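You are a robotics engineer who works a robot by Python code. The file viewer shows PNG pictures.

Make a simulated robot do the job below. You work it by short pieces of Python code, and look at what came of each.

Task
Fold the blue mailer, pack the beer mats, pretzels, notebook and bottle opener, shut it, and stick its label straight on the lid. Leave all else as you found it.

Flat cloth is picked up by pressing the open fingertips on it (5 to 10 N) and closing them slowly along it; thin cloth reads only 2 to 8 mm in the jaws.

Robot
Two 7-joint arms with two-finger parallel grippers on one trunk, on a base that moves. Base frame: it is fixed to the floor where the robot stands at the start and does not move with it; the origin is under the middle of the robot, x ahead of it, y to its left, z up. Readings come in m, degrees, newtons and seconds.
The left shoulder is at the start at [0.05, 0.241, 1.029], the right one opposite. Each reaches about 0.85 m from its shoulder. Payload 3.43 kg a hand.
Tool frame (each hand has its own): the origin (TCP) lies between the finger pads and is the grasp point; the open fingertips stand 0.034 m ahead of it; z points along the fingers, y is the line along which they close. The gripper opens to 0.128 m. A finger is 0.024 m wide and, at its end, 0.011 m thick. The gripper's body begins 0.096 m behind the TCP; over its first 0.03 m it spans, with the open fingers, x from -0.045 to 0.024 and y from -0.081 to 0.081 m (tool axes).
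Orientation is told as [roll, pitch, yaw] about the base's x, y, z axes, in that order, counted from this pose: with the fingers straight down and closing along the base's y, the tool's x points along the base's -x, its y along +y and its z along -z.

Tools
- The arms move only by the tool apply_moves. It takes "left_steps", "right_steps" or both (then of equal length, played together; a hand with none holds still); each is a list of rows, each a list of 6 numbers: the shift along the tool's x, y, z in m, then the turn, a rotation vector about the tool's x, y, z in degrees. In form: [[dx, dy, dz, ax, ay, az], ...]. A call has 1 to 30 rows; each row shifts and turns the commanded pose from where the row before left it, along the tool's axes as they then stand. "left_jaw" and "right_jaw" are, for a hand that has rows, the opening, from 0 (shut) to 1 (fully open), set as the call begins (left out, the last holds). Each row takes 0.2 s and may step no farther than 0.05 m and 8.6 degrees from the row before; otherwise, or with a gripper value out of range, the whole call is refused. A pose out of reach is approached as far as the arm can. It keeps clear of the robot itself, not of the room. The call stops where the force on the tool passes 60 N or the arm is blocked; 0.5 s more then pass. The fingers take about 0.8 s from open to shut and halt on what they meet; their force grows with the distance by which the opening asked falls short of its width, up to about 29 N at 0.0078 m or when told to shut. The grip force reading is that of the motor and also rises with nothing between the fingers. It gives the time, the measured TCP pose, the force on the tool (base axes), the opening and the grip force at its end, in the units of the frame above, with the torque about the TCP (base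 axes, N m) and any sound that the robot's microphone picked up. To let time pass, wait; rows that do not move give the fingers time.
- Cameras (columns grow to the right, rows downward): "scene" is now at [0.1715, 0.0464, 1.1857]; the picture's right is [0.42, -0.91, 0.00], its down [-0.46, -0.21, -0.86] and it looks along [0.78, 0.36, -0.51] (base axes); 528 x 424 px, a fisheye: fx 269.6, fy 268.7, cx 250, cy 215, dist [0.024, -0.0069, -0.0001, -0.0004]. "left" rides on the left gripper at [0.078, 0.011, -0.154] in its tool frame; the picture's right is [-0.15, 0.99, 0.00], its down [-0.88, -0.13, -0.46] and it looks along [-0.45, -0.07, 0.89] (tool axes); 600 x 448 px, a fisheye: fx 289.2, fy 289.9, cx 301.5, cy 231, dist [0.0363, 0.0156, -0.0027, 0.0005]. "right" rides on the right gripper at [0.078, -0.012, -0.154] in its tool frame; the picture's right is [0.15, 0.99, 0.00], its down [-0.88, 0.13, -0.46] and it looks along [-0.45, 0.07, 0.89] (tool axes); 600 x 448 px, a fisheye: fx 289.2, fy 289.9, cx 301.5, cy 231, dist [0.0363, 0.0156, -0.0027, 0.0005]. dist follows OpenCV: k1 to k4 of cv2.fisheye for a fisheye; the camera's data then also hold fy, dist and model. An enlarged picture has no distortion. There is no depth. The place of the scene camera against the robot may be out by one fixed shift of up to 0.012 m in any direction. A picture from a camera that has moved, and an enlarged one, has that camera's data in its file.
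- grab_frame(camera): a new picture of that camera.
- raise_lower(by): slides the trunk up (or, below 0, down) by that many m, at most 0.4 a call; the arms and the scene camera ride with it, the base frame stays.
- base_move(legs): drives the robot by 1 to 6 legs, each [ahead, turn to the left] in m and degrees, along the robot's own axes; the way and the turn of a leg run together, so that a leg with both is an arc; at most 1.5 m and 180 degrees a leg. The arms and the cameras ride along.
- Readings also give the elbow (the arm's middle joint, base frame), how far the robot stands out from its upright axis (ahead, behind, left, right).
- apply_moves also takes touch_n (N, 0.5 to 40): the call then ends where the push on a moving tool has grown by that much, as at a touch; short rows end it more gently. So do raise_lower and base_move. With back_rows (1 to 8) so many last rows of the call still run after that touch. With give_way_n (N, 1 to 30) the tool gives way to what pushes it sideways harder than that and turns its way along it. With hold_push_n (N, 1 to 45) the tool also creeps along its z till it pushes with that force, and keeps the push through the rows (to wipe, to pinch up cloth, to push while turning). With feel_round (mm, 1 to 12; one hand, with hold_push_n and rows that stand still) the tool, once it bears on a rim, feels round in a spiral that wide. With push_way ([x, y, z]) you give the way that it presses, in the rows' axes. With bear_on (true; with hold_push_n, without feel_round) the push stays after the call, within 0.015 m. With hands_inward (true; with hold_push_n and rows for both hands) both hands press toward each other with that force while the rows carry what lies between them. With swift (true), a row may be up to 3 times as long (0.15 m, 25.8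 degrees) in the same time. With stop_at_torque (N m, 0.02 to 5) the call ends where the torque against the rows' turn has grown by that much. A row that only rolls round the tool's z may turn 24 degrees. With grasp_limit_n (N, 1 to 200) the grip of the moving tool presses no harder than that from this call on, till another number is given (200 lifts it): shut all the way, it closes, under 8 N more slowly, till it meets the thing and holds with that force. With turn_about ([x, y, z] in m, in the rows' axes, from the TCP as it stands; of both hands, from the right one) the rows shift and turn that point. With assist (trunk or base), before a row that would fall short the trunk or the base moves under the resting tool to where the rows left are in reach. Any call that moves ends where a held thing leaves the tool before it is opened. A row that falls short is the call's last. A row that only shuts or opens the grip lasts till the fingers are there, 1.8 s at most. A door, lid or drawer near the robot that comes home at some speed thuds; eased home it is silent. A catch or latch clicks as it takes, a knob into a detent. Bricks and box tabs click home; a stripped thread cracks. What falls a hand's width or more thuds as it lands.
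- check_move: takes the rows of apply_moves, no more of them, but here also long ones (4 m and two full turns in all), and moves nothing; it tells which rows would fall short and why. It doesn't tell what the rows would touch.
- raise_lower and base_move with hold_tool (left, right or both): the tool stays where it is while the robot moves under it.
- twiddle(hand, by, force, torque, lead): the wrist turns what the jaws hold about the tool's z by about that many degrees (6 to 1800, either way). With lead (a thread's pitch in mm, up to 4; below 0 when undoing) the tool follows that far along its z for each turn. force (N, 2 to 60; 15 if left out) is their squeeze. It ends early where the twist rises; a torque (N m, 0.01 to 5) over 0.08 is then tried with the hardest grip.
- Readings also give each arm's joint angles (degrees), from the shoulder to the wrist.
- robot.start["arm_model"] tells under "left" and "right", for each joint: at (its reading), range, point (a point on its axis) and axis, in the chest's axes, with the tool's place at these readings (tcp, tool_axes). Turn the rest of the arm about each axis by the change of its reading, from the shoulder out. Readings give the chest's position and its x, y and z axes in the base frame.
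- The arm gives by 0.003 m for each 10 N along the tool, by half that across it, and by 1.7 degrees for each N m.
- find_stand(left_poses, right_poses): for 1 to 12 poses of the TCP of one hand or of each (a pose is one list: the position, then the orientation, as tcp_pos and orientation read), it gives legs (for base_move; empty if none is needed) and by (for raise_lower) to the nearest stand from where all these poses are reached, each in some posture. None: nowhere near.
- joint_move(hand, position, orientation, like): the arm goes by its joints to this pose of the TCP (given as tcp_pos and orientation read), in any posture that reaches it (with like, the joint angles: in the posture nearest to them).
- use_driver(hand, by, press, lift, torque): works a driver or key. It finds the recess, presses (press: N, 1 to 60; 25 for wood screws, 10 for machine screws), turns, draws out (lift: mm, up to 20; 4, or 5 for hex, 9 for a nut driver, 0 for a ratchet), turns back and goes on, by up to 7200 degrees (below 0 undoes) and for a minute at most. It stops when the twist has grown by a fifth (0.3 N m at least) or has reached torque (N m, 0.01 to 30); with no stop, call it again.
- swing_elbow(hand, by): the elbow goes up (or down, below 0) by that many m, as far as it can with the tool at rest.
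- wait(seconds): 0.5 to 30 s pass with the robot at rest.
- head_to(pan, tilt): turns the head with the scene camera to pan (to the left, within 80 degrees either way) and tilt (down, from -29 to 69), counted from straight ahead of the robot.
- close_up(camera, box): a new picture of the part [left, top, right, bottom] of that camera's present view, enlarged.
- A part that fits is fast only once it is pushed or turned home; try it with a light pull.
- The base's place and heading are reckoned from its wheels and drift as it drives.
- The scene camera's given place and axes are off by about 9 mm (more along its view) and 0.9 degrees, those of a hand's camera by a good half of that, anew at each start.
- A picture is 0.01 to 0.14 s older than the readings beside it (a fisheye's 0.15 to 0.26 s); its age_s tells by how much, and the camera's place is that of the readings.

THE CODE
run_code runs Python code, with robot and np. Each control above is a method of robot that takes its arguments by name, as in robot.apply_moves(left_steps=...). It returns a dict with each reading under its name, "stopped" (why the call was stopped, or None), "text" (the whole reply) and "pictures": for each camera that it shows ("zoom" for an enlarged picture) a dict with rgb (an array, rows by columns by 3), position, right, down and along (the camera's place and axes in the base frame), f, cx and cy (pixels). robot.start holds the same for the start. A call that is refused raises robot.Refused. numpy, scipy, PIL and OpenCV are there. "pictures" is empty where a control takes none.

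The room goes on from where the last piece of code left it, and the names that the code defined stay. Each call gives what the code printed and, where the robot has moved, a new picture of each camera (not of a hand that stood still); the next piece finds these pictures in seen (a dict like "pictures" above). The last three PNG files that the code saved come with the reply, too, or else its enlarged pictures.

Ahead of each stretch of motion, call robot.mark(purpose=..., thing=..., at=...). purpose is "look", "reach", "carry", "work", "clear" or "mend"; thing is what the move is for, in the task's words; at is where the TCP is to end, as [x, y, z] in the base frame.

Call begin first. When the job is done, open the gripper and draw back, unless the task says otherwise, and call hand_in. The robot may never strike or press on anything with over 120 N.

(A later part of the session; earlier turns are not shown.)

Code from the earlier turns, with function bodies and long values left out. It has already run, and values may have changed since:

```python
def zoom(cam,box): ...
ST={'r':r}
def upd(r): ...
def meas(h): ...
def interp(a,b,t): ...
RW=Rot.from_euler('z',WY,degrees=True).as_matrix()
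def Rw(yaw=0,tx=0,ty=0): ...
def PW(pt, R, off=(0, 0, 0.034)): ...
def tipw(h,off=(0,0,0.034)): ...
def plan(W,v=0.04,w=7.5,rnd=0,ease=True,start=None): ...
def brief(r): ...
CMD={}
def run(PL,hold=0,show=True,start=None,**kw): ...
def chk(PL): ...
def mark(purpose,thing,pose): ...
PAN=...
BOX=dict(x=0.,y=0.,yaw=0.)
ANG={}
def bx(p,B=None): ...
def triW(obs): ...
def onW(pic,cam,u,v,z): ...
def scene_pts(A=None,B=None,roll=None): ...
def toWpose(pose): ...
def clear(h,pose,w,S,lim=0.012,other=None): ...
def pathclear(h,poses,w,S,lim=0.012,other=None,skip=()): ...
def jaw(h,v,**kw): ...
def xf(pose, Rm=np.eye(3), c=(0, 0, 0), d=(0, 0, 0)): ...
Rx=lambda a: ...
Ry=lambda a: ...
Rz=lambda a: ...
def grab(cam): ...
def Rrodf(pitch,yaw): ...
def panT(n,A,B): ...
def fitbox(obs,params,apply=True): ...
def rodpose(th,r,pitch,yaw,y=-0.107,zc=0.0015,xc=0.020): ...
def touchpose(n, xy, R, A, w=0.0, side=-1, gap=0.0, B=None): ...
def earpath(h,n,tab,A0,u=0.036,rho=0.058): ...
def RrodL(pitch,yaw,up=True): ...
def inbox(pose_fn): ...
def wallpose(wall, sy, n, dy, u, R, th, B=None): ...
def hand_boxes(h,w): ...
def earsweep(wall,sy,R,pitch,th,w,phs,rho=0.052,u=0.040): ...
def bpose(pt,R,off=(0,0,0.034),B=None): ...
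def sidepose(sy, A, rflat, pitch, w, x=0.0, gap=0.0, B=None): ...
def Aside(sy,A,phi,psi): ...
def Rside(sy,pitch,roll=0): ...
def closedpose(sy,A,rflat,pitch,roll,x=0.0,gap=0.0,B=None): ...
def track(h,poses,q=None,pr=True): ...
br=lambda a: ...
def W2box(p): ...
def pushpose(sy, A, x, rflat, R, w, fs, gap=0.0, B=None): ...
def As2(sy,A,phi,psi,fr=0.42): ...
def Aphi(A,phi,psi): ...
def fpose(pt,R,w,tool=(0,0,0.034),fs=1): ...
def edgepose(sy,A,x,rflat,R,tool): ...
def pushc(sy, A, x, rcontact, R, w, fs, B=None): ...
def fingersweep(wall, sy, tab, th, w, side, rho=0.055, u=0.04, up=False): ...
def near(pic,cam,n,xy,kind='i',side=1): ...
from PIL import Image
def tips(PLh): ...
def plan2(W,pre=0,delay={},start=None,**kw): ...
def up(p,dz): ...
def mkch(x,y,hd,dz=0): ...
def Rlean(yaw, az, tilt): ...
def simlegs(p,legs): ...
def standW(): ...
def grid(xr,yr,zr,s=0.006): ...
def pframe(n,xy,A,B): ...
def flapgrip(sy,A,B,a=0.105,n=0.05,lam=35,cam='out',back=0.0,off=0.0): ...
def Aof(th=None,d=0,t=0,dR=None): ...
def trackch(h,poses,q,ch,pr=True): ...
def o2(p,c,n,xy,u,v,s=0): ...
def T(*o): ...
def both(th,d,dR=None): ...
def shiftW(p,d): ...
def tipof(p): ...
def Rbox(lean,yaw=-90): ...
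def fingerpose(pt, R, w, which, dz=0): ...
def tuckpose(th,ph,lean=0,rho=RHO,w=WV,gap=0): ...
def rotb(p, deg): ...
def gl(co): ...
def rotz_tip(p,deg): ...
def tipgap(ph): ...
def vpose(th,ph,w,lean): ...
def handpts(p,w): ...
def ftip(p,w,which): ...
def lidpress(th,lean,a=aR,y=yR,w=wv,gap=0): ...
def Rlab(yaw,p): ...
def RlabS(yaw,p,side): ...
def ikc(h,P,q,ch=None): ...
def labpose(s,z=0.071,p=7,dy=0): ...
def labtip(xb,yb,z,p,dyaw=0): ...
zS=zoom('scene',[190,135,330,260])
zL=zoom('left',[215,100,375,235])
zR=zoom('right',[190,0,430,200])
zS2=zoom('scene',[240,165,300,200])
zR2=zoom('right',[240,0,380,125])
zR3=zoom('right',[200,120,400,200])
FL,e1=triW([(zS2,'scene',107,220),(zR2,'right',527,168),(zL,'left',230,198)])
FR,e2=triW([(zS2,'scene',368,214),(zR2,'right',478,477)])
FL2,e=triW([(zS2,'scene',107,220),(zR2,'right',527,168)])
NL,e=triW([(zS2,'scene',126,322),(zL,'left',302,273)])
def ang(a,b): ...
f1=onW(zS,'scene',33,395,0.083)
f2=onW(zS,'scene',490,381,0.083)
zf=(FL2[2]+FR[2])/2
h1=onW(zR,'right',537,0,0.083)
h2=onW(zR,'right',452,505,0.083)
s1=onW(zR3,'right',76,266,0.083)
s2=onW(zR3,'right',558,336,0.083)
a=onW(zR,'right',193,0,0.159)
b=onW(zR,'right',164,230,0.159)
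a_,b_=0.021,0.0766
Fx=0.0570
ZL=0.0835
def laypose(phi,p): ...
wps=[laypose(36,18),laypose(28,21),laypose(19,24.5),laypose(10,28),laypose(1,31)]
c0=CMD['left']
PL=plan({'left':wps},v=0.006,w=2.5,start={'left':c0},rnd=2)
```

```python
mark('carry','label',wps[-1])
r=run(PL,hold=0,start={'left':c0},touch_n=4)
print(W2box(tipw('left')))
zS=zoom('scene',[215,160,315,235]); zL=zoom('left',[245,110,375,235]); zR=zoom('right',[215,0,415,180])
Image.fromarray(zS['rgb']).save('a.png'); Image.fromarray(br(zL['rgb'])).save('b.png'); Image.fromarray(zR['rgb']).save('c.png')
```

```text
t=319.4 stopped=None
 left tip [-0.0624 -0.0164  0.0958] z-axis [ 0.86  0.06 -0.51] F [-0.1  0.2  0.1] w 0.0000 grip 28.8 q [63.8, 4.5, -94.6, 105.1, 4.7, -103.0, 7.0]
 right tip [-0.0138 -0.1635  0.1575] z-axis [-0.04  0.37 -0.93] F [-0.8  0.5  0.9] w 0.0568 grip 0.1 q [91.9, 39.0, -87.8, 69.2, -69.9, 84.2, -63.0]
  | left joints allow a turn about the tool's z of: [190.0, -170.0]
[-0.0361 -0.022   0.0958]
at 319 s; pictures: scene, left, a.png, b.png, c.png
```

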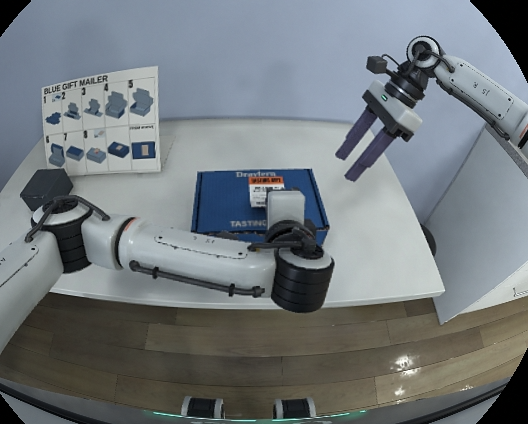

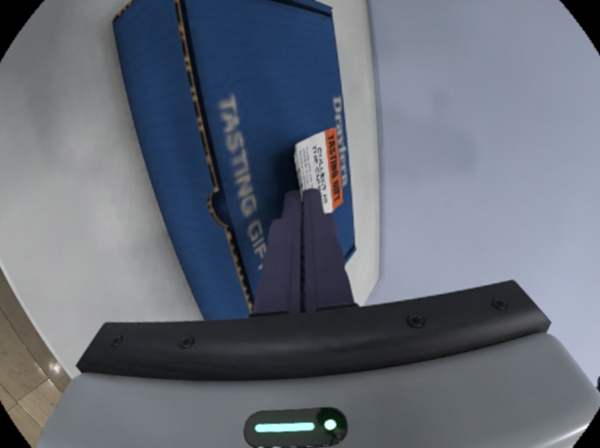

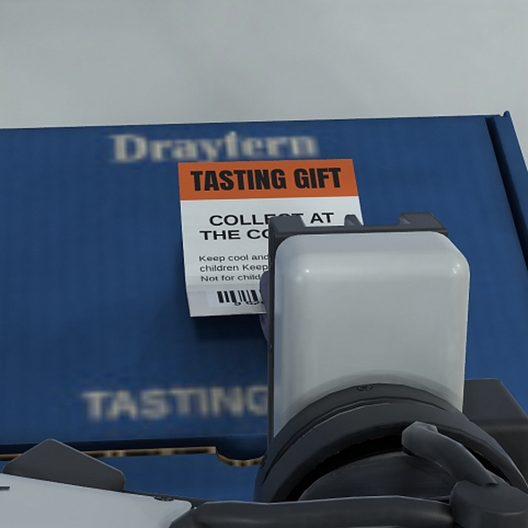

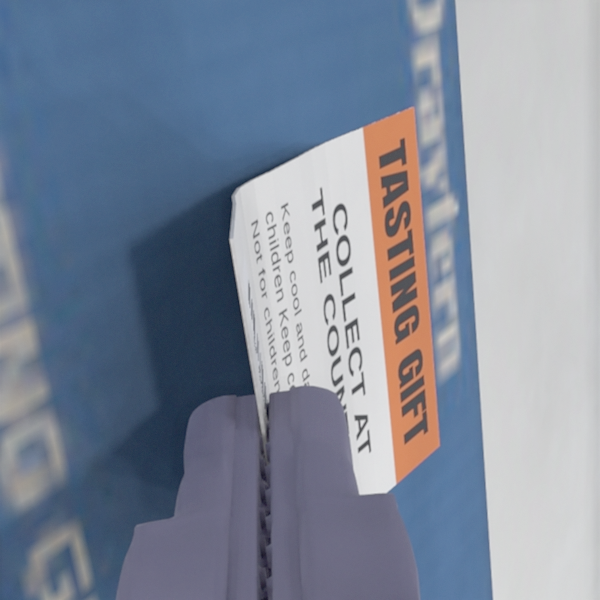

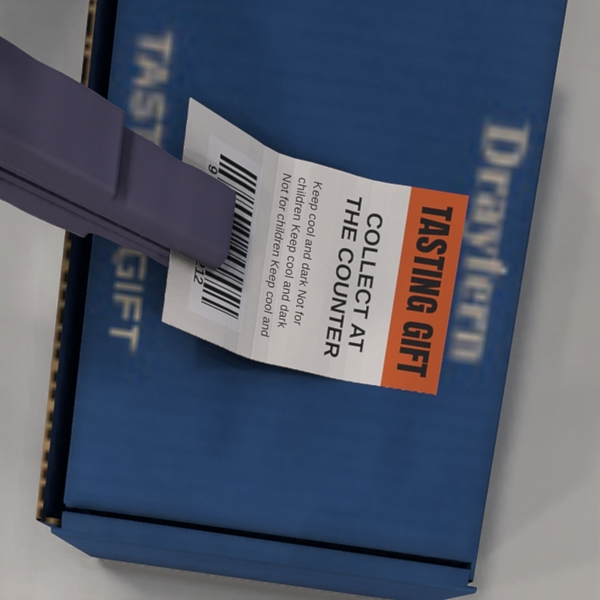

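```python
z=0.083
a=onW(zR,'right',468,195,z); b=onW(zR,'right',437,395,z); print('right far edge',ang(b,a)-90,W2box(a),W2box(b),np.linalg.norm(a-b))
h1=onW(zR,'right',567,0,z); h2=onW(zR,'right',471,568,z); print('hinge',ang(h2,h1)-90,W2box(h1),W2box(h2))
a=onW(zS,'scene',178,163,z); b=onW(zS,'scene',353,158,z); print('scene far edge',ang(b,a)-90,W2box(a),W2box(b))
h1=onW(zS,'scene',0,129,z); h2=onW(zS,'scene',485,115,z); print('hinge',ang(h2,h1)-90)
print('FL',[W2box(x) if i==0 else x for i,x in enumerate(triW([(zR,'right',468,195),(zS,'scene',178,163),(zL,'left',413,107)]))])
print('FR',[W2box(x) if i==0 else x for i,x in enumerate(triW([(zR,'right',437,395),(zS,'scene',353,158),(zL,'left',440,446)]))])
print('NL',[W2box(x) if i==0 else x for i,x in enumerate(triW([(zR,'right',190,97),(zS,'scene',190,317),(zL,'left',229,236)]))])
print('H1',[W2box(x) if i==0 else x for i,x in enumerate(triW([(zR,'right',272,149),(zS,'scene',186,288),(zL,'left',233,192)]))])
```

```text
right far edge 4.672998676820171 [0.0585 0.0174 0.083 ] [ 0.0594 -0.0588  0.083 ] 0.07619722509058749
hinge 4.334501409762197 [0.084  0.0928 0.083 ] [ 0.0852 -0.1242  0.083 ]
scene far edge 4.565731574483635 [0.0579 0.0171 0.083 ] [ 0.0586 -0.0594  0.083 ]
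hinge 4.699651337734579
FL [array([0.0586, 0.017 , 0.0804]), np.float64(11.1)]
FR [array([ 0.0593, -0.0596,  0.0803]), np.float64(9.9)]
NL [array([-0.0507,  0.0173,  0.1031]), np.float64(13.0)]
H1 [array([-0.0203,  0.0172,  0.0853]), np.float64(14.2)]
at 319 s; pictures: none, as the robot has not moved
```

```python
BOX['yaw']=BOX['yaw']
def rlab(xb,yb,z): 
    q=bx((xb,yb,0)); return PW((q[0],q[1],z),Rbox(0))
cR=CMD['right']
print(tipof(cR),tipw('right'))
PLr=plan({'right':[rlab(0.022,-0.045,0.122),rlab(0.022,-0.021,0.102),rlab(0.022,-0.021,0.090)]},v=0.028,rnd=4,start={'right':cR}); chk(PLr)
print(np.round([W2box(t) for t in tips(PLr['right'])],3))
mark('reach','label',PLr['right'][-1])
r=run(PLr,start={'right':cR},right_jaw=0.0)
mark('work','label',rlab(0.022,-0.021,0.082))
r=upd(robot.apply_moves(right_steps=[[0,0,0.002,0,0,0]]*8,touch_n=4)); brief(r)
print(W2box(tipw('right')))
zS=zoom('scene',[215,160,315,235]); zL=zoom('left',[245,110,375,235])
Image.fromarray(zS['rgb']).save('a.png'); Image.fromarray(br(zL['rgb'])).save('b.png')
```

```text
[-0.0161 -0.1615  0.16  ] [-0.0138 -0.1635  0.1575]
8 rows: every row is in reach
[[ 0.002 -0.159  0.156]
 [ 0.007 -0.135  0.149]
 [ 0.01  -0.112  0.142]
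 [ 0.014 -0.089  0.135]
 [ 0.018 -0.065  0.128]
 [ 0.022 -0.043  0.12 ]
 [ 0.022 -0.023  0.103]
 [ 0.022 -0.021  0.09 ]]
t=321.5 stopped=None
 left tip [-0.0624 -0.0165  0.0961] z-axis [ 0.86  0.06 -0.51] F [-0.1 -0.1 -0.1] w 0.0000 grip 28.8 q [63.8, 4.5, -94.6, 105.1, 4.7, -103.0, 7.0]
 right tip [-0.0065 -0.0123  0.0863] z-axis [-0.01  0.   -1.  ] F [-0.3  0.5 -0.2] w 0.0000 grip 22.6 q [91.2, 3.8, -98.0, 51.7, -83.5, 85.0, -45.4]
  | right joints allow a turn about the tool's z of: [220.0, -120.0]
t=322.9 stopped=stopped in row 5 (right hand): the force on the tool changed by as much as was asked; the commanded pose now lies on the row's line, as far along as the tool got
 left tip [-0.0625 -0.0165  0.0961] z-axis [ 0.86  0.06 -0.51] F [-0.4  0.3  0.2] w 0.0000 grip 28.5 q [63.8, 4.5, -94.5, 105.1, 4.7, -103.0, 7.0]
 right tip [-0.0032 -0.0122  0.0839] z-axis [-0.01  0.   -1.  ] F [ 1.  -0.2  0.5] w 0.0000 grip 23.0 q [90.9, 3.6, -98.1, 51.1, -83.7, 84.7, -45.7]
  | right joints allow a turn about the tool's z of: [220.0, -120.0]
  | stopped in row 5 (right hand): the force on the tool changed by as much as was asked; the commanded pose now lies on the row's line, as far along as the tool got
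[ 0.0233 -0.0219  0.0839]
at 323 s; pictures: scene, right, a.png, b.png
```

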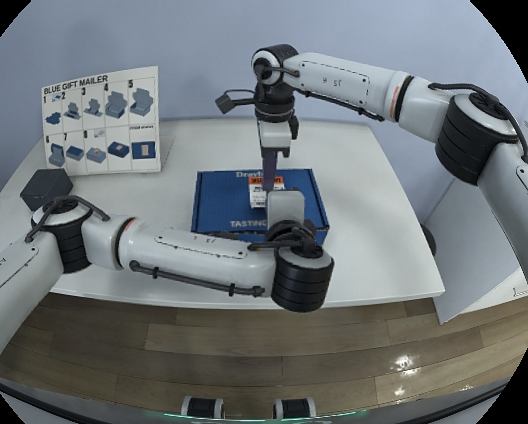

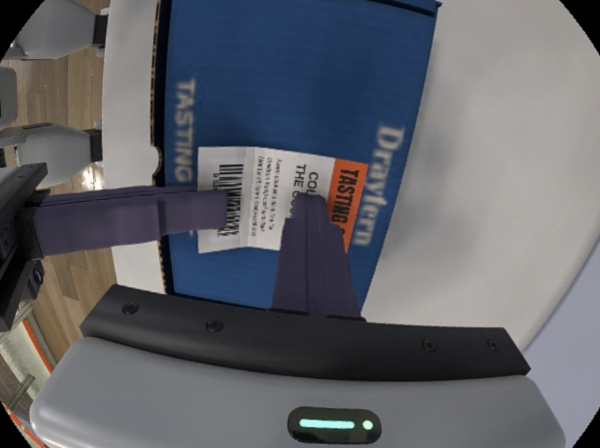

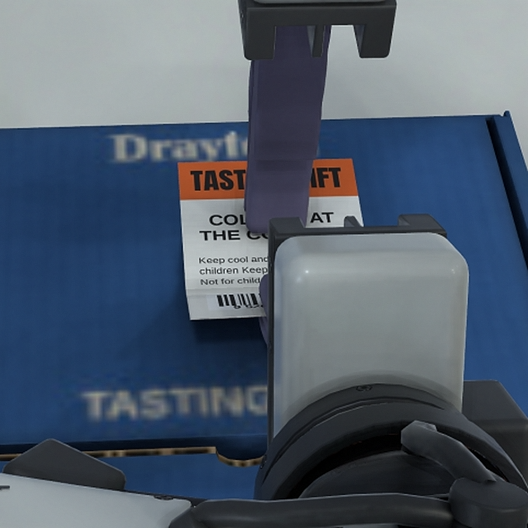

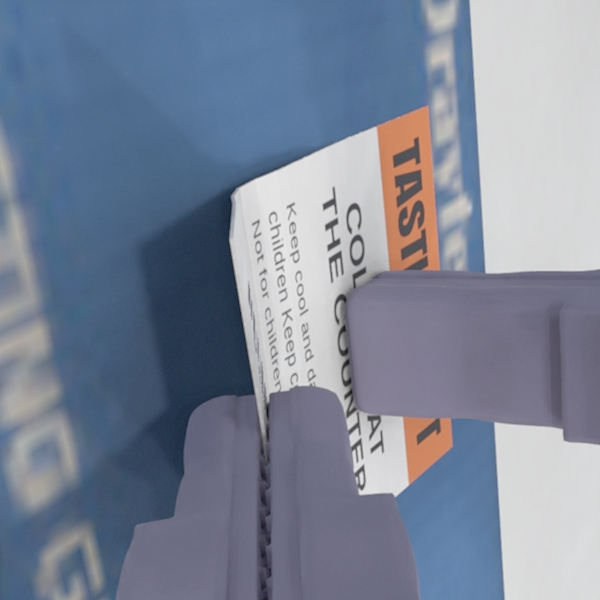

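```python
mark('work','label',rlab(0.022,-0.021,0.082))
r=upd(robot.apply_moves(right_steps=[[0.]*6]*3,hold_push_n=6,bear_on=True)); brief(r)
c0=CMD['left']; zt=c0[1][:,2]
s1=up(c0,0.0015); s2=(s1[0]-zt*0.04,s1[1])
PL={'left':[interp(c0,s1,0.5),s1,s1]+list(plan({'left':[s2]},v=0.012,start={'left':s1})['left'])}
mark('clear','label',s2)
r=run(PL,start={'left':c0},left_jaw=0.07)
zS=zoom('scene',[215,160,315,235]); zL=zoom('left',[245,110,375,235]); zR=zoom('right',[160,110,400,290])
Image.fromarray(zS['rgb']).save('a.png'); Image.fromarray(br(zL['rgb'])).save('b.png'); Image.fromarray(zR['rgb']).save('c.png')
```

```text
t=323.7 stopped=None
 left tip [-0.0626 -0.0165  0.0957] z-axis [ 0.86  0.06 -0.51] F [ 0.2 -0.6 -0.7] w 0.0000 grip 29.2 q [63.7, 4.5, -94.6, 105.0, 4.7, -103.0, 7.0]
 right tip [-0.0032 -0.0121  0.0837] z-axis [-0.01  0.   -1.  ] F [-0.8 -1.3  6.4] w 0.0000 grip 22.6 q [90.9, 3.6, -98.1, 51.1, -83.7, 84.6, -45.7]
  | right joints allow a turn about the tool's z of: [220.0, -120.0]
t=326.3 stopped=None
 left tip [-0.0955 -0.0198  0.1201] z-axis [ 0.86  0.06 -0.51] F [-0.1  0.1  0.5] w 0.0089 grip 0.0 q [63.8, 2.8, -93.6, 111.3, 5.1, -110.9, 6.8]
 right tip [-0.0031 -0.0121  0.0836] z-axis [-0.01  0.   -1.  ] F [-0.4 -0.3  5.9] w 0.0000 grip 22.7 q [90.9, 3.6, -98.1, 51.1, -83.8, 84.6, -45.7]
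  | left joints allow a turn about the tool's z of: [190.0, -170.0]
at 326 s; pictures: scene, left, a.png, b.png, c.png
```

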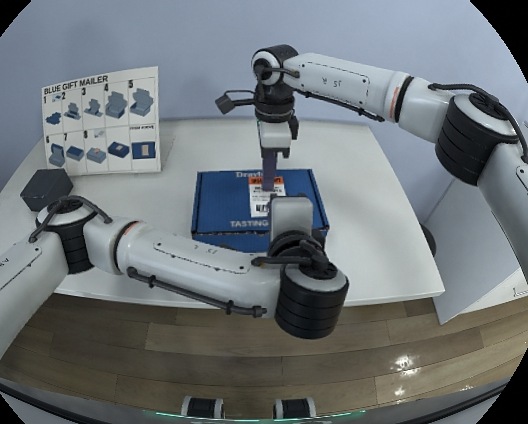

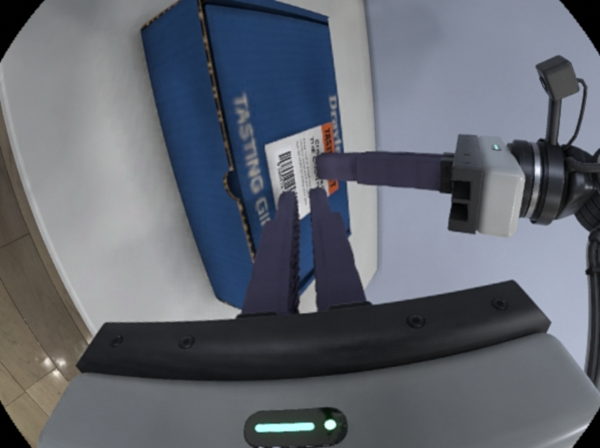

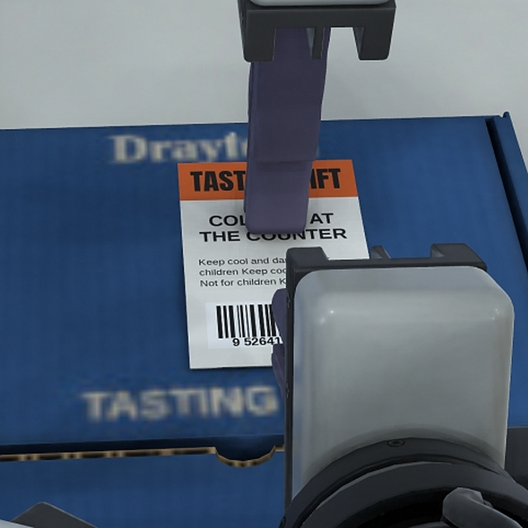

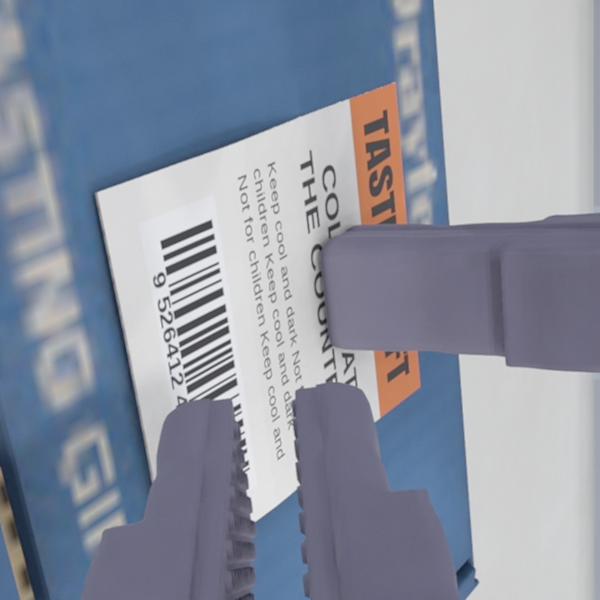

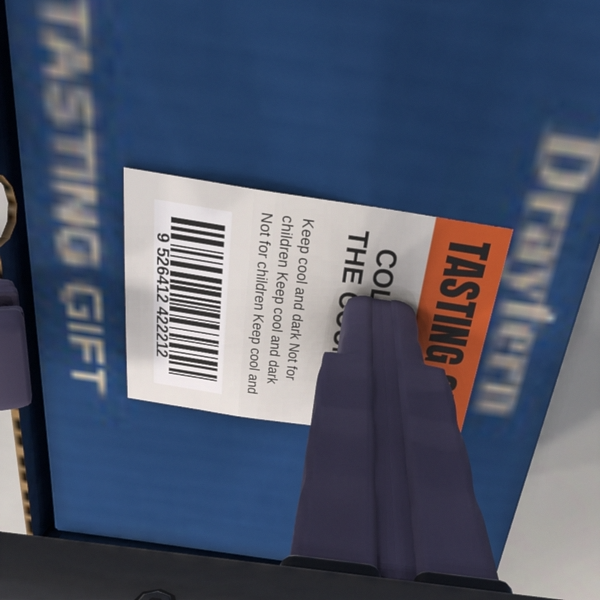

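```python
c0=CMD['left']
restL=PW((-0.13,0.24,0.21),RlabS(-8,35,1))
PL=plan({'left':[shiftW(c0,(-0.018,0.04,0.045)),restL]},v=0.04,rnd=5,start={'left':c0}); chk(PL)
o=track('left',PL['left'][::3])
```

```text
9 rows: left hand would fall short: row 6, 7, 8, 9 (row 6: joint 4 at its end (1 is at the shoulder); short by 0.026 m and 1.0 degrees; the last pose is in reach with the trunk moved by -0.15 m; with assist the robot looks for a place from which the rows are in reach)
[  64.    5.  -93.  116.    6. -113.    7.] 0.0 [-0.26  0.27  0.24]
[  68.   24.  -87.  137.   12. -113.    2.] 0.0 [-0.27  0.37  0.27]
[ 53.  49. -59. 144.  24. -95. -21.] 0.031 [-0.36  0.48  0.26]
at 326 s; pictures: scene
```

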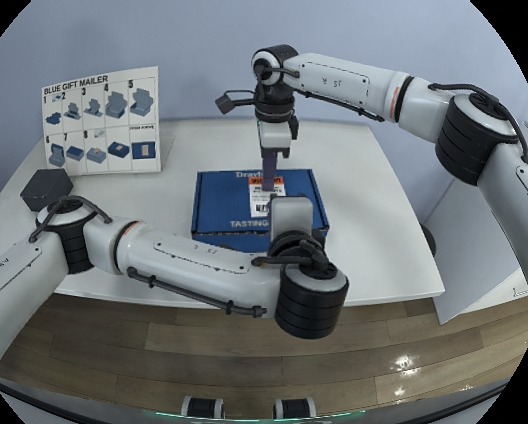

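```python
for pt,yw,p in [((-0.075,0.25,0.19),-20,42),((-0.06,0.26,0.19),-25,45)]:
    restL=PW(pt,RlabS(yw,p,1))
    PL=plan({'left':[shiftW(c0,(-0.008,0.045,0.04)),restL]},v=0.04,rnd=5,start={'left':c0}); chk(PL)
    o=track('left',PL['left'][::2])
    P=np.array([np.min(np.linalg.norm(handpts(q,0.1)[:,None,:]-handpts(meas('right'),0.0)[None,::3,:],axis=2)) for q in PL['left']]); print(np.round(P,3))
```

```text
9 rows: every row is in reach
[  64.    6.  -93.  116.    6. -112.    6.] 0.0 [-0.26  0.27  0.25]
[  68.   20.  -88.  130.   12. -110.    2.] 0.0 [-0.26  0.35  0.27]
[ 70.  42. -83. 139.  22. -92.  -8.] 0.0 [-0.31  0.45  0.3 ]
[ 73.  64. -78. 139.  38. -68. -24.] 0.0001 [-0.39  0.53  0.34]
[ 76.  77. -77. 133.  55. -54. -45.] 0.0 [-0.45  0.55  0.36]
[0.015 0.01  0.04  0.072 0.096 0.107 0.122 0.143 0.154]
9 rows: every row is in reach
[  64.    6.  -93.  116.    6. -112.    6.] 0.0 [-0.26  0.27  0.25]
[  68.   21.  -87.  130.   13. -108.    1.] 0.0 [-0.26  0.35  0.27]
[ 71.  45. -81. 138.  26. -87. -12.] 0.0 [-0.32  0.46  0.31]
[ 75.  66. -77. 134.  46. -63. -34.] 0.0002 [-0.4   0.53  0.35]
[ 78.  76. -77. 126.  68. -52. -60.] 0.0 [-0.45  0.55  0.37]
[0.015 0.012 0.043 0.074 0.095 0.106 0.122 0.145 0.158]
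at 326 s; pictures: scene
```

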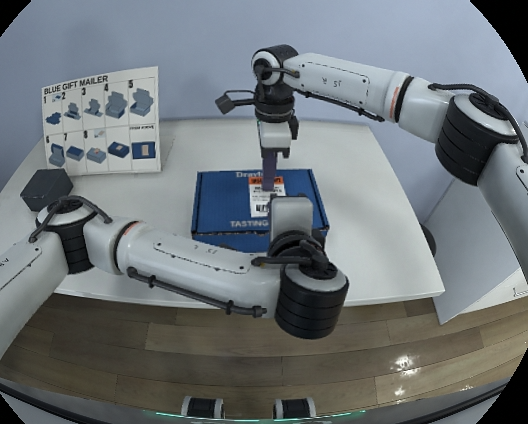

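```python
restL=PW((-0.075,0.25,0.19),RlabS(-20,42,1))
PL=plan({'left':[shiftW(c0,(-0.012,0.045,0.036)),restL]},v=0.04,rnd=5,start={'left':c0})
mark('clear','label',restL)
r=run(PL,start={'left':c0})
mark('work','label',rlab(0.018,-0.021,0.083))
r=upd(robot.apply_moves(right_steps=[[0.]*6]*5,right_jaw=0.9,hold_push_n=5)); brief(r)
print(W2box(tipw('right')))
zS=zoom('scene',[190,150,335,260]); zR=zoom('right',[120,60,480,300])
Image.fromarray(zS['rgb']).save('a.png'); Image.fromarray(zR['rgb']).save('c.png')
```

```text
t=328.7 stopped=None
 left tip [-0.0727  0.2479  0.191 ] z-axis [ 0.7  -0.25 -0.67] F [-0.3  0.4  0.2] w 0.0089 grip 0.0 q [74.6, 75.9, -75.2, 132.8, 55.2, -54.6, -44.6]
 right tip [-0.0031 -0.0121  0.0836] z-axis [-0.01  0.   -1.  ] F [-2.4 -0.8  6.5] w 0.0000 grip 22.6 q [90.7, 3.6, -98.2, 51.1, -83.8, 84.5, -45.7]
  | left joints allow a turn about the tool's z of: [130.0, -220.0]
t=331.1 stopped=None
 left tip [-0.0733  0.2479  0.1906] z-axis [ 0.7  -0.25 -0.67] F [-0.4  0.1 -0.1] w 0.0089 grip 0.1 q [74.5, 75.9, -75.3, 132.9, 55.0, -54.6, -44.5]
 right tip [-0.0032 -0.0118  0.083 ] z-axis [-0. -0. -1.] F [-2.7  0.3  5.2] w 0.1151 grip 0.1 q [90.8, 3.7, -98.2, 51.6, -84.1, 84.1, -45.4]
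  | right joints allow a turn about the tool's z of: [220.0, -120.0]
[ 0.0233 -0.0216  0.083 ]
at 331 s; pictures: scene, right, left, a.png, c.png
```

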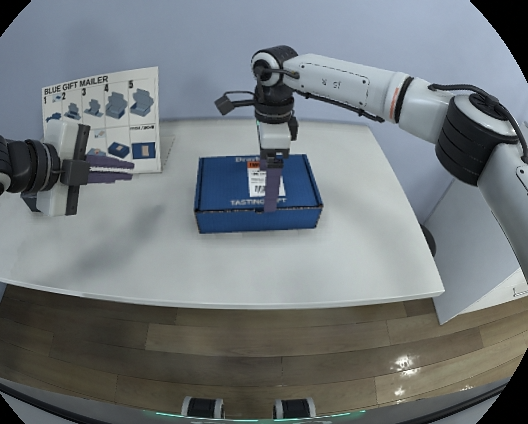

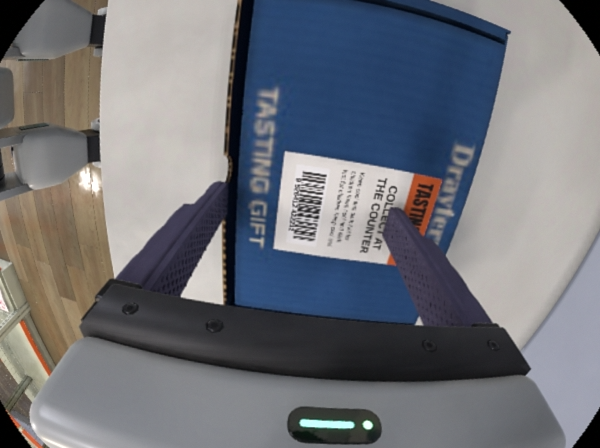

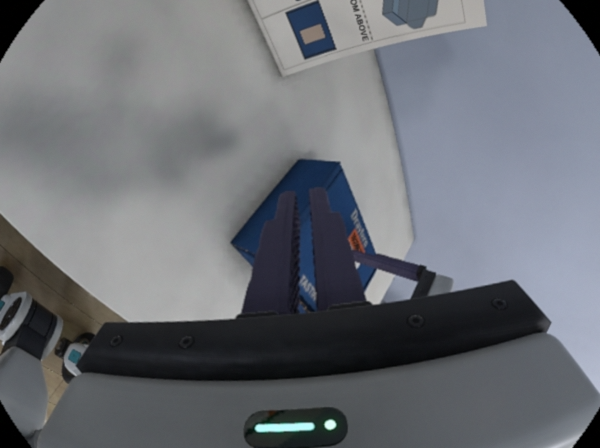

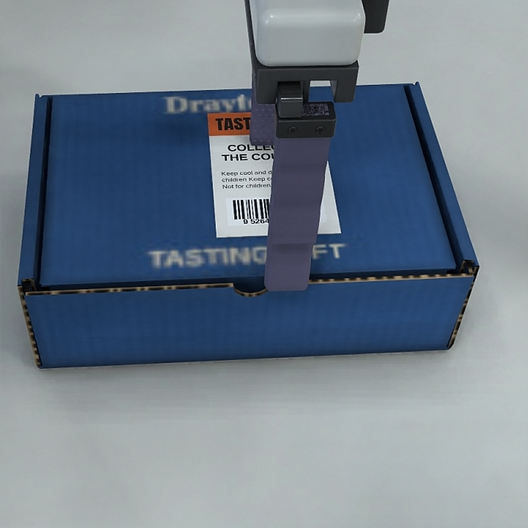

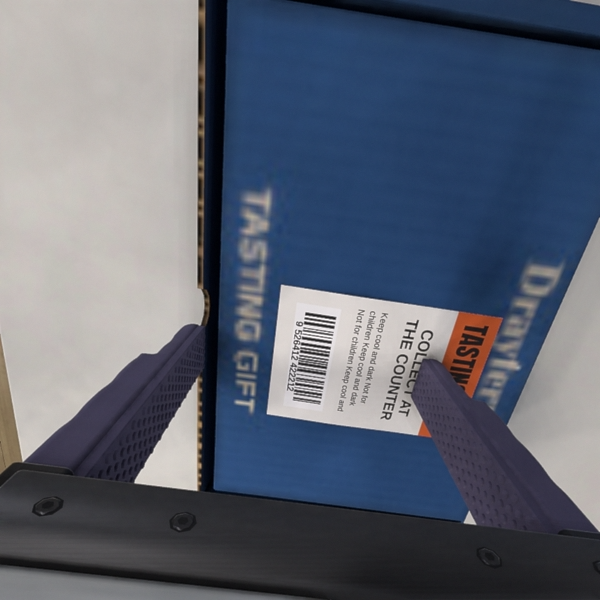

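```python
z=0.083
Cn={k:onW(zR,'right',u,v,z) for k,(u,v) in dict(NL=(281,285),NR=(267,415),FL=(504,316)).items()}
Cs={k:onW(zS,'scene',u,v,z) for k,(u,v) in dict(NL=(216,238),NR=(341,232),FL=(207,114)).items()}
for D in (Cn,Cs):
    print({k:np.round(v,4) for k,v in D.items()}, 'yaw long',ang(D['NL'],D['FL']),'yaw short',ang(D['NR'],D['NL'])-90,'centre',(D['NR']+D['FL'])/2)
h1=onW(zS,'scene',53,97,z); h2=onW(zS,'scene',404,84,z); print('hinge',ang(h2,h1)-90,(h1+h2)/2)
print(RW.T@meas('right')[1], ST['r']['right_wrist_torque'] if 'right_wrist_torque' in ST['r'] else list(ST['r']))
```

```text
{'NL': array([-0.0262,  0.0239,  0.083 ]), 'NR': array([-0.0198, -0.0506,  0.083 ]), 'FL': array([0.0865, 0.0337, 0.083 ])} yaw long 4.993959894376135 yaw short 4.903046763921708 centre [ 0.0334 -0.0084  0.083 ]
{'NL': array([-0.0311,  0.0256,  0.083 ]), 'NR': array([-0.0233, -0.0499,  0.083 ]), 'FL': array([0.0855, 0.0346, 0.083 ])} yaw long 4.42474180674984 yaw short 5.851183452529213 centre [ 0.0311 -0.0076  0.083 ]
hinge 5.687961066290569 [0.112  0.0191 0.083 ]
[[-0.0694  0.9976 -0.0017]
 [ 0.9976  0.0694 -0.0001]
 [ 0.     -0.0017 -1.    ]] ['stopped', 'text', 'time_s', 'left_tcp_pos', 'left_orientation', 'left_wrist_force', 'left_mean force', 'left_moment', 'left_gripper_width', 'left_finger_force', 'left_joint angles', 'left_elbow', 'right_tcp_pos', 'right_orientation', 'right_wrist_force', 'right_mean force', 'right_moment', 'right_gripper_width', 'right_finger_force', 'right_joint angles', 'right_elbow', "right joints allow a turn about the tool's z of", 'trunk travel left (down, up)', 'robot x, y, heading', 'stands out', 'chest position', 'chest axes', 'head pan, tilt', 'pictures']
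at 331 s; pictures: none, as the robot has not moved
```

```python
LC=np.array([0.032,-0.008]); LYAW=5.2
ux=np.array([np.cos(np.radians(LYAW)),np.sin(np.radians(LYAW))])
def dab(s,z,yaw=0): q=LC+ux*s; return PW((q[0],q[1],z),Rw(LYAW+yaw))
m0=meas('right')
A1=plan({'right':[up(m0,0.012),dab(0.0,0.108,-55)]},v=0.025,w=8,rnd=3,start={'right':m0})
A2=plan({'right':[dab(0.038,0.100),dab(0.038,0.087)]},v=0.025,w=8,rnd=3,start={'right':A1['right'][-1]})
allp={'right':A1['right']+A2['right']+[dab(0,0.09),dab(-0.038,0.09),dab(-0.038,0.13)]}
chk(allp); o=track('right',allp['right'][::3])
print(np.round(tips(allp['right']),3))
```

```text
19 rows: right hand would fall short: row 11, 12, 13, 14, 15 (row 11: the arm is stretched; short by 0.005 m and 4.0 degrees; another posture of the arm reaches the last pose; with assist the robot looks for a place from which the rows are in reach)
[ 92.   4. -98.  52. -84.  85. -46.] 0.0001 [-0.22 -0.22  0.39]
[ 92.  -1. -97.  42. -84.  87. -71.] 0.0 [-0.22 -0.2   0.39]
[ 91.  -6. -96.  29. -84.  88. -94.] 0.0001 [-0.22 -0.17  0.39]
[  90.  -16.  -96.    8.  -84.   89. -124.] 0.0009 [-0.24 -0.12  0.38]
[  89.  -19.  -97.    2.  -83.   89. -149.] 0.0158 [-0.24 -0.1   0.37]
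[  88.  -18.  -97.    2.  -83.   87. -164.] 0.0246 [-0.24 -0.11  0.37]
[  93.  -23. -147.    2.  -34.   95. -160.] 0.0401 [-0.25 -0.09  0.38]
[[-0.003 -0.012  0.093]
 [ 0.003 -0.011  0.097]
 [ 0.009 -0.01   0.1  ]
 [ 0.016 -0.01   0.102]
 [ 0.022 -0.009  0.104]
 [ 0.029 -0.008  0.107]
 [ 0.032 -0.008  0.108]
 [ 0.035 -0.008  0.107]
 [ 0.04  -0.007  0.106]
 [ 0.045 -0.007  0.105]
 [ 0.05  -0.006  0.104]
 [ 0.055 -0.006  0.103]
 [ 0.06  -0.005  0.102]
 [ 0.065 -0.005  0.101]
 [ 0.07  -0.005  0.099]
 [ 0.07  -0.005  0.087]
 [ 0.032 -0.008  0.09 ]
 [-0.006 -0.011  0.09 ]
 [-0.006 -0.011  0.13 ]]
at 331 s; pictures: scene
```

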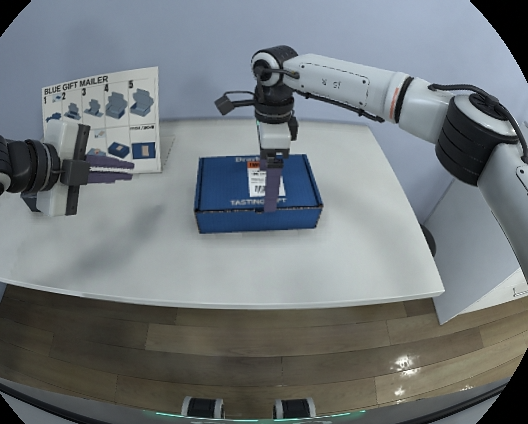

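```python
uy=np.array([-ux[1],ux[0]])
def dab(s,t,z): q=LC+ux*s+uy*t; return PW((q[0],q[1],z),Rw(LYAW-90))
allp={'right':[up(m0,0.012),dab(0,0.022,0.097),dab(0,0.022,0.083),dab(0,-0.022,0.09),dab(0,-0.022,0.083),dab(0,0,0.083),dab(0,0,0.12)]}
chk(allp); o=track('right',allp['right'])
print(RW.T@np.array(ST['r']['right_moment']),RW.T@np.array(ST['r']['right_wrist_force']))
```

```text
7 rows: every row is in reach
[ 92.   4. -98.  52. -84.  85. -45.] 0.0001 [-0.22 -0.22  0.39]
[ 90. -12. -97.  21. -83.  87. -61.] 0.0001 [-0.23 -0.14  0.38]
[ 89. -12. -98.  21. -83.  86. -61.] 0.0 [-0.23 -0.14  0.37]
[ 90.  -2. -98.  34. -83.  86. -58.] 0.0002 [-0.22 -0.19  0.38]
[ 90.  -2. -98.  34. -84.  85. -59.] 0.0001 [-0.22 -0.19  0.38]
[ 89.  -6. -98.  29. -84.  86. -59.] 0.0001 [-0.22 -0.17  0.37]
[ 93.  -6. -97.  29. -83.  89. -59.] 0.0001 [-0.22 -0.17  0.39]
[-0.0067 -0.3008 -0.01  ] [-2.6666  0.2984  5.2   ]
at 331 s; pictures: scene
```

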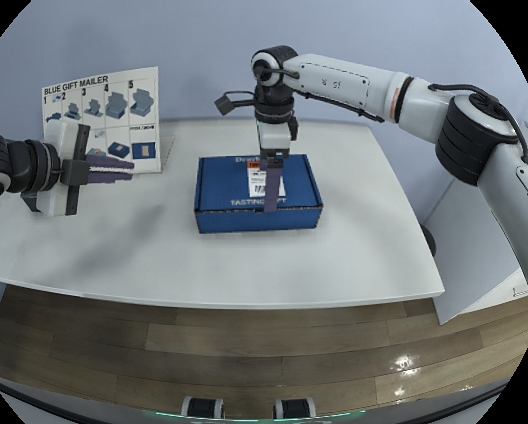

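```python
s1=up(m0,0.014)
mark('reach','label',dab(0,0.022,0.087))
r=run({'right':[up(m0,0.007),s1]},start={'right':m0},show=False)
print(tipw('right'))
m1=meas('right')
PL=plan({'right':[dab(0,0.022,0.098),dab(0,0.022,0.088)]},v=0.012,rnd=3,start={'right':m1})
r=run(PL,start={'right':m1},right_jaw=0.072/0.128)
mark('work','label',dab(0,0.022,0.083))
r=upd(robot.apply_moves(right_steps=[[0.]*6]*4,hold_push_n=10)); brief(r)
print(RW.T@np.array(r['right_moment']),r['right_mean force'])
zS=zoom('scene',[190,140,335,250]); zR=zoom('right',[160,90,440,330])
Image.fromarray(zS['rgb']).save('a.png'); Image.fromarray(zR['rgb']).save('c.png')
```

```text
[-0.0041 -0.0102  0.0951]
t=333.5 stopped=None
 left tip [-0.0719  0.2479  0.1908] z-axis [ 0.7  -0.26 -0.67] F [-1.   0.2 -0.2] w 0.0089 grip 0.1 q [74.5, 75.9, -75.3, 132.9, 55.0, -54.6, -44.5]
 right tip [0.0301 0.013  0.0885] z-axis [-0.  0. -1.] F [-0.6  0.3  0.2] w 0.0721 grip 0.0 q [89.4, -11.0, -97.4, 23.1, -83.4, 86.5, -59.9]
  | right joints allow a turn about the tool's z of: [230.0, -110.0]
t=334.5 stopped=None
 left tip [-0.0733  0.2472  0.1912] z-axis [ 0.7  -0.25 -0.67] F [ 1.1 -0.2  0.5] w 0.0089 grip 0.0 q [74.5, 75.9, -75.3, 132.9, 54.9, -54.6, -44.5]
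 right tip [0.0319 0.0116 0.0829] z-axis [ 0.01 -0.   -1.  ] F [-5.  -3.5 11. ] w 0.0714 grip 0.0 q [88.7, -11.6, -97.7, 22.0, -83.9, 85.7, -60.5]
  | right joints allow a turn about the tool's z of: [230.0, -110.0]
[-0.0348 -0.3111 -0.13  ] [-2.22, -0.4, 4.6]
at 334 s; pictures: scene, right, a.png, c.png
```

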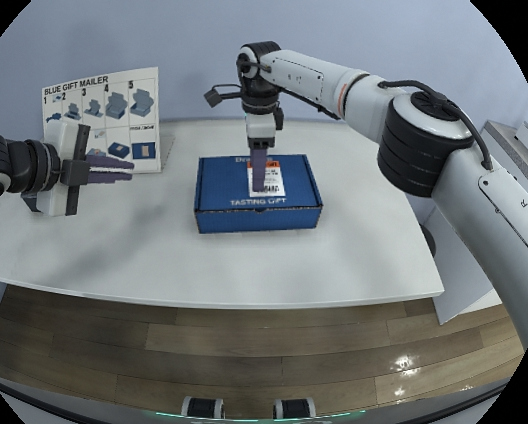

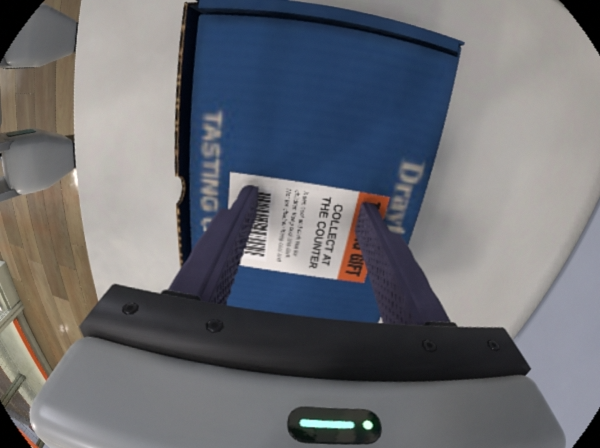

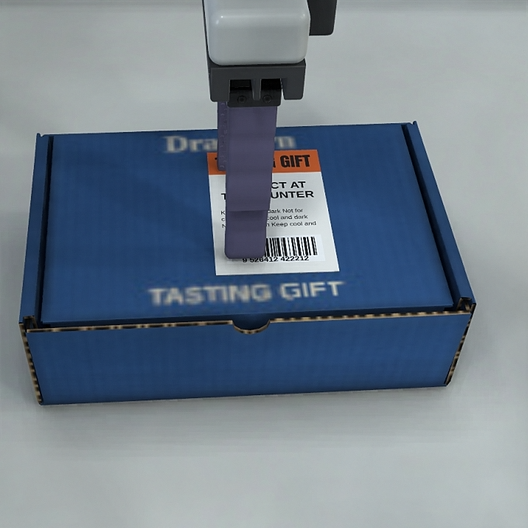

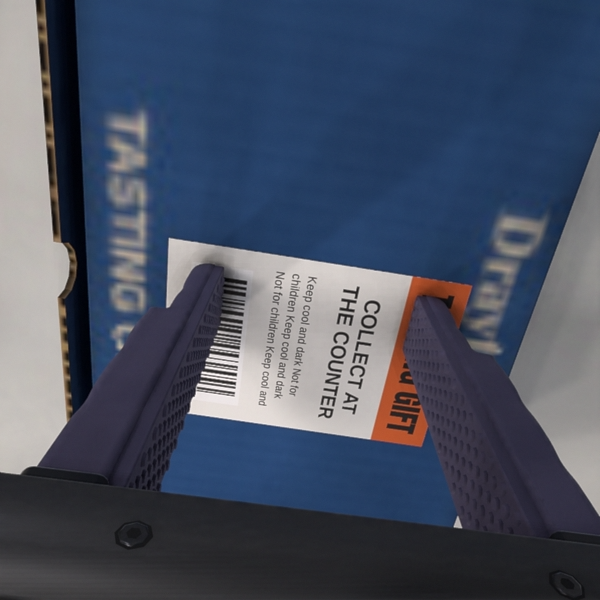

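```python
def press_at(s,t,jaw=None,first=False,F=7,lift=0.008):
    m=meas('right'); mark('reach','label',dab(s,t,0.086))
    if first:
        run({'right':[up(m,0.006),up(m,0.012)]},start={'right':m},show=False); m=meas('right')
        PL=plan({'right':[dab(s,t,0.096),dab(s,t,0.087)]},v=0.012,rnd=3,start={'right':m})
        run(PL,start={'right':m},right_jaw=0.0,show=False)
    else:
        PL=plan({'right':[up(m,0.012),dab(s,t,0.096),dab(s,t,0.0885)]},v=0.014,rnd=2,start={'right':m})
        run(PL,start={'right':m},show=False)
    t0=tipw('right'); mark('work','label',dab(s,t,0.083))
    r=upd(robot.apply_moves(right_steps=[[0.]*6]*4,hold_push_n=F))
    print('above',np.round(t0,4),'pressed',np.round(tipw('right'),4),'F',np.round(RW.T@np.array(r['right_wrist_force']),1),'mean',r['right_mean force'],r['stopped'])
    return r
r=press_at(0.041,-0.021,first=True)
r=press_at(0.0,0.0)
zS=zoom('scene',[190,140,335,250]); zR=zoom('right',[160,90,440,330])
Image.fromarray(zS['rgb']).save('a.png'); Image.fromarray(zR['rgb']).save('c.png')
```

```text
above [0.0391 0.0047 0.0913] pressed [0.0386 0.0039 0.0827] F [-1.9 -1.3  6.2] mean [-0.58, 0.08, 1.69] None
above [ 0.0348 -0.0069  0.0853] pressed [ 0.0325 -0.0063  0.0825] F [-0.6 -0.   7.5] mean [-0.38, 0.05, 3.79] None
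at 340 s; pictures: scene, right, a.png, c.png
```

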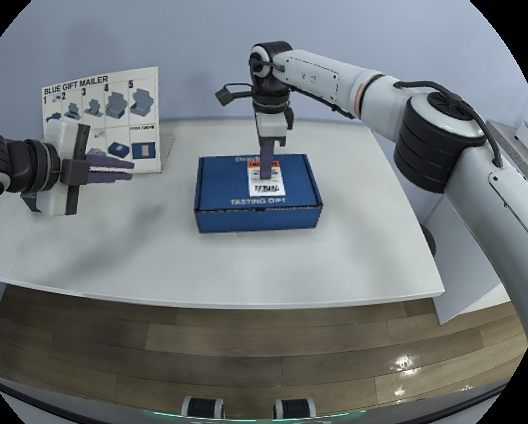

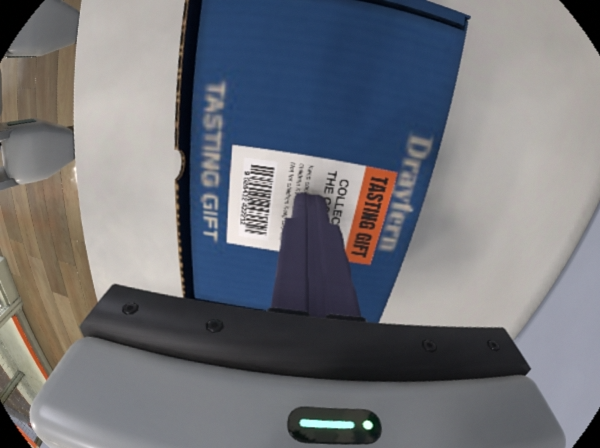

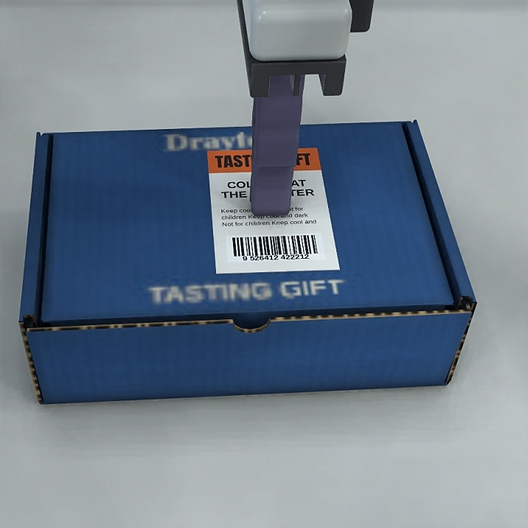

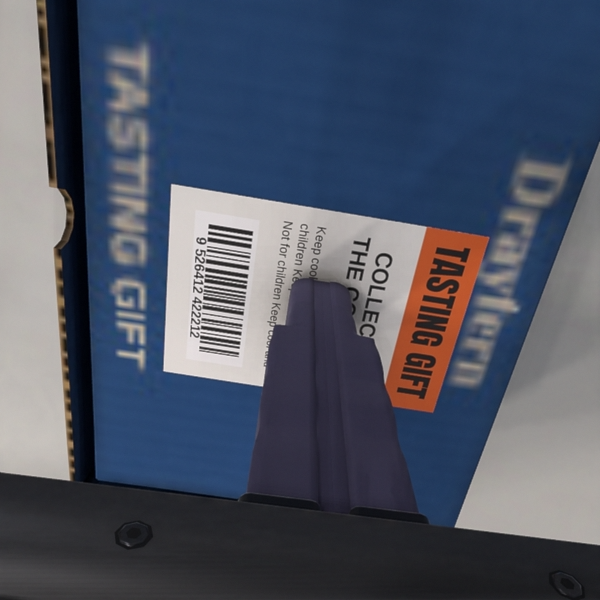

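```python
def press2(s,t,F=7,jaw=None,n=6):
    m=meas('right'); mark('reach','label',dab(s,t,0.086))
    PL=plan({'right':[up(m,0.012),dab(s,t,0.096),dab(s,t,0.0875)]},v=0.014,rnd=2,start={'right':m})
    kw={} if jaw is None else dict(right_jaw=jaw)
    r0=run(PL,start={'right':m},show=False,**kw)
    t0=tipw('right'); err=np.linalg.norm(t0[:2]-tipof(dab(s,t,0.086))[:2])
    if err>0.008: print('off by',err,r0['text'][-300:]); return r0
    mark('work','label',dab(s,t,0.083))
    r=upd(robot.apply_moves(right_steps=[[0.]*6]*n,hold_push_n=F))
    print('above',np.round(t0,4),'pressed',np.round(tipw('right'),4),'F',np.round(RW.T@np.array(r['right_wrist_force']),1),'mean',r['right_mean force'],r['stopped'])
    return r
r=press2(-0.041,0.020)
r=press2(-0.041,-0.021)
zS=zoom('scene',[190,140,335,250]); zR=zoom('right',[200,70,480,310])
Image.fromarray(zS['rgb']).save('a.png'); Image.fromarray(zR['rgb']).save('c.png')
```

```text
above [-0.0105  0.0057  0.0847] pressed [-0.0089  0.006   0.0828] F [-1.8 -2.   7.2] mean [-1.13, -0.33, 5.28] None
above [-0.007  -0.033   0.0827] pressed [-0.008  -0.0336  0.0811] F [-1.2 -1.7  7.4] mean [-1.13, -0.59, 6.09] None
at 346 s; pictures: scene, right, a.png, c.png
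```

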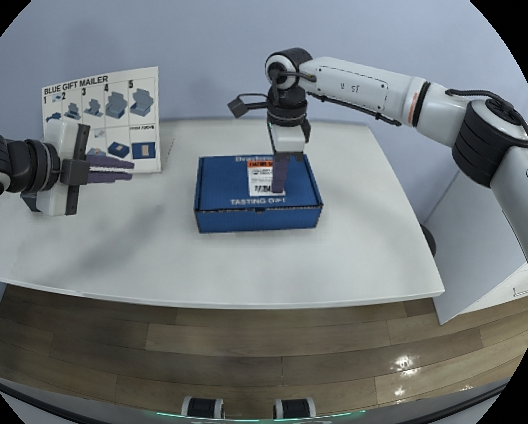

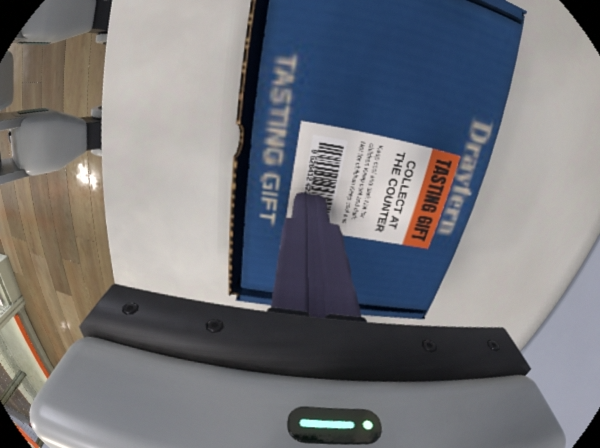

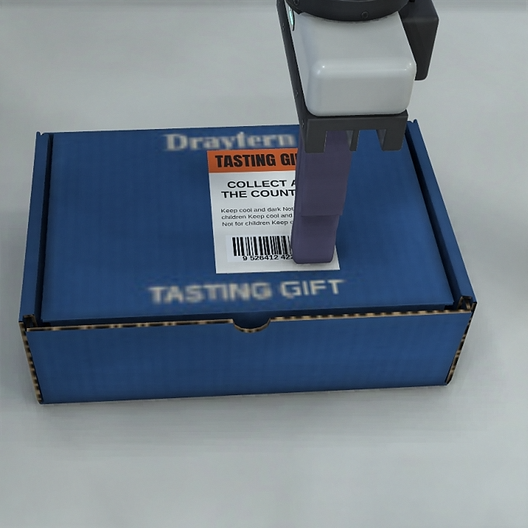

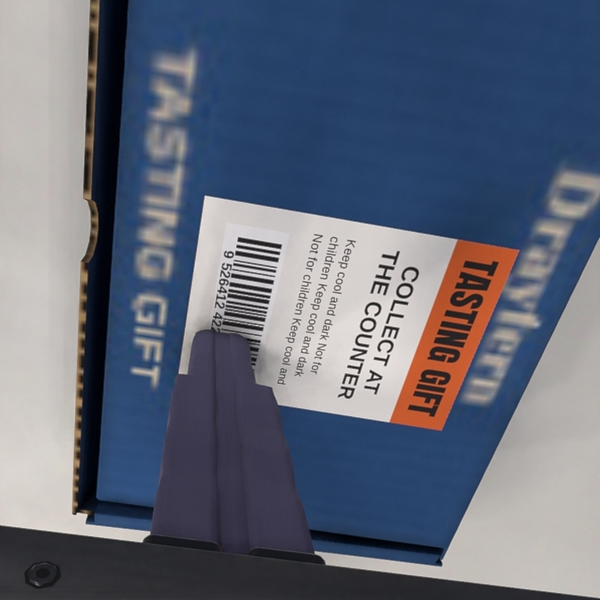

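```python
m=meas('right')
restR=PW((-0.05,-0.20,0.19),Rlean(-86,-90,22))
PL=plan({'right':[dab(0,-0.022,0.097),dab(0,-0.022,0.0875)]},v=0.012,rnd=3,start={'right':up(m,0.013)})
PLb=plan({'right':[dab(0,-0.026,0.12),restR]},v=0.04,rnd=5,start={'right':dab(0,-0.022,0.083)})
restL2=PW((-0.085,0.30,0.21),RlabS(-20,42,1))
chk({'right':[up(m,0.013)]+PL['right']+PLb['right']}); chk({'left':[restL2]})
```

```text
15 rows: every row is in reach
1 rows: every row is in reach
at 346 s; pictures: scene
```

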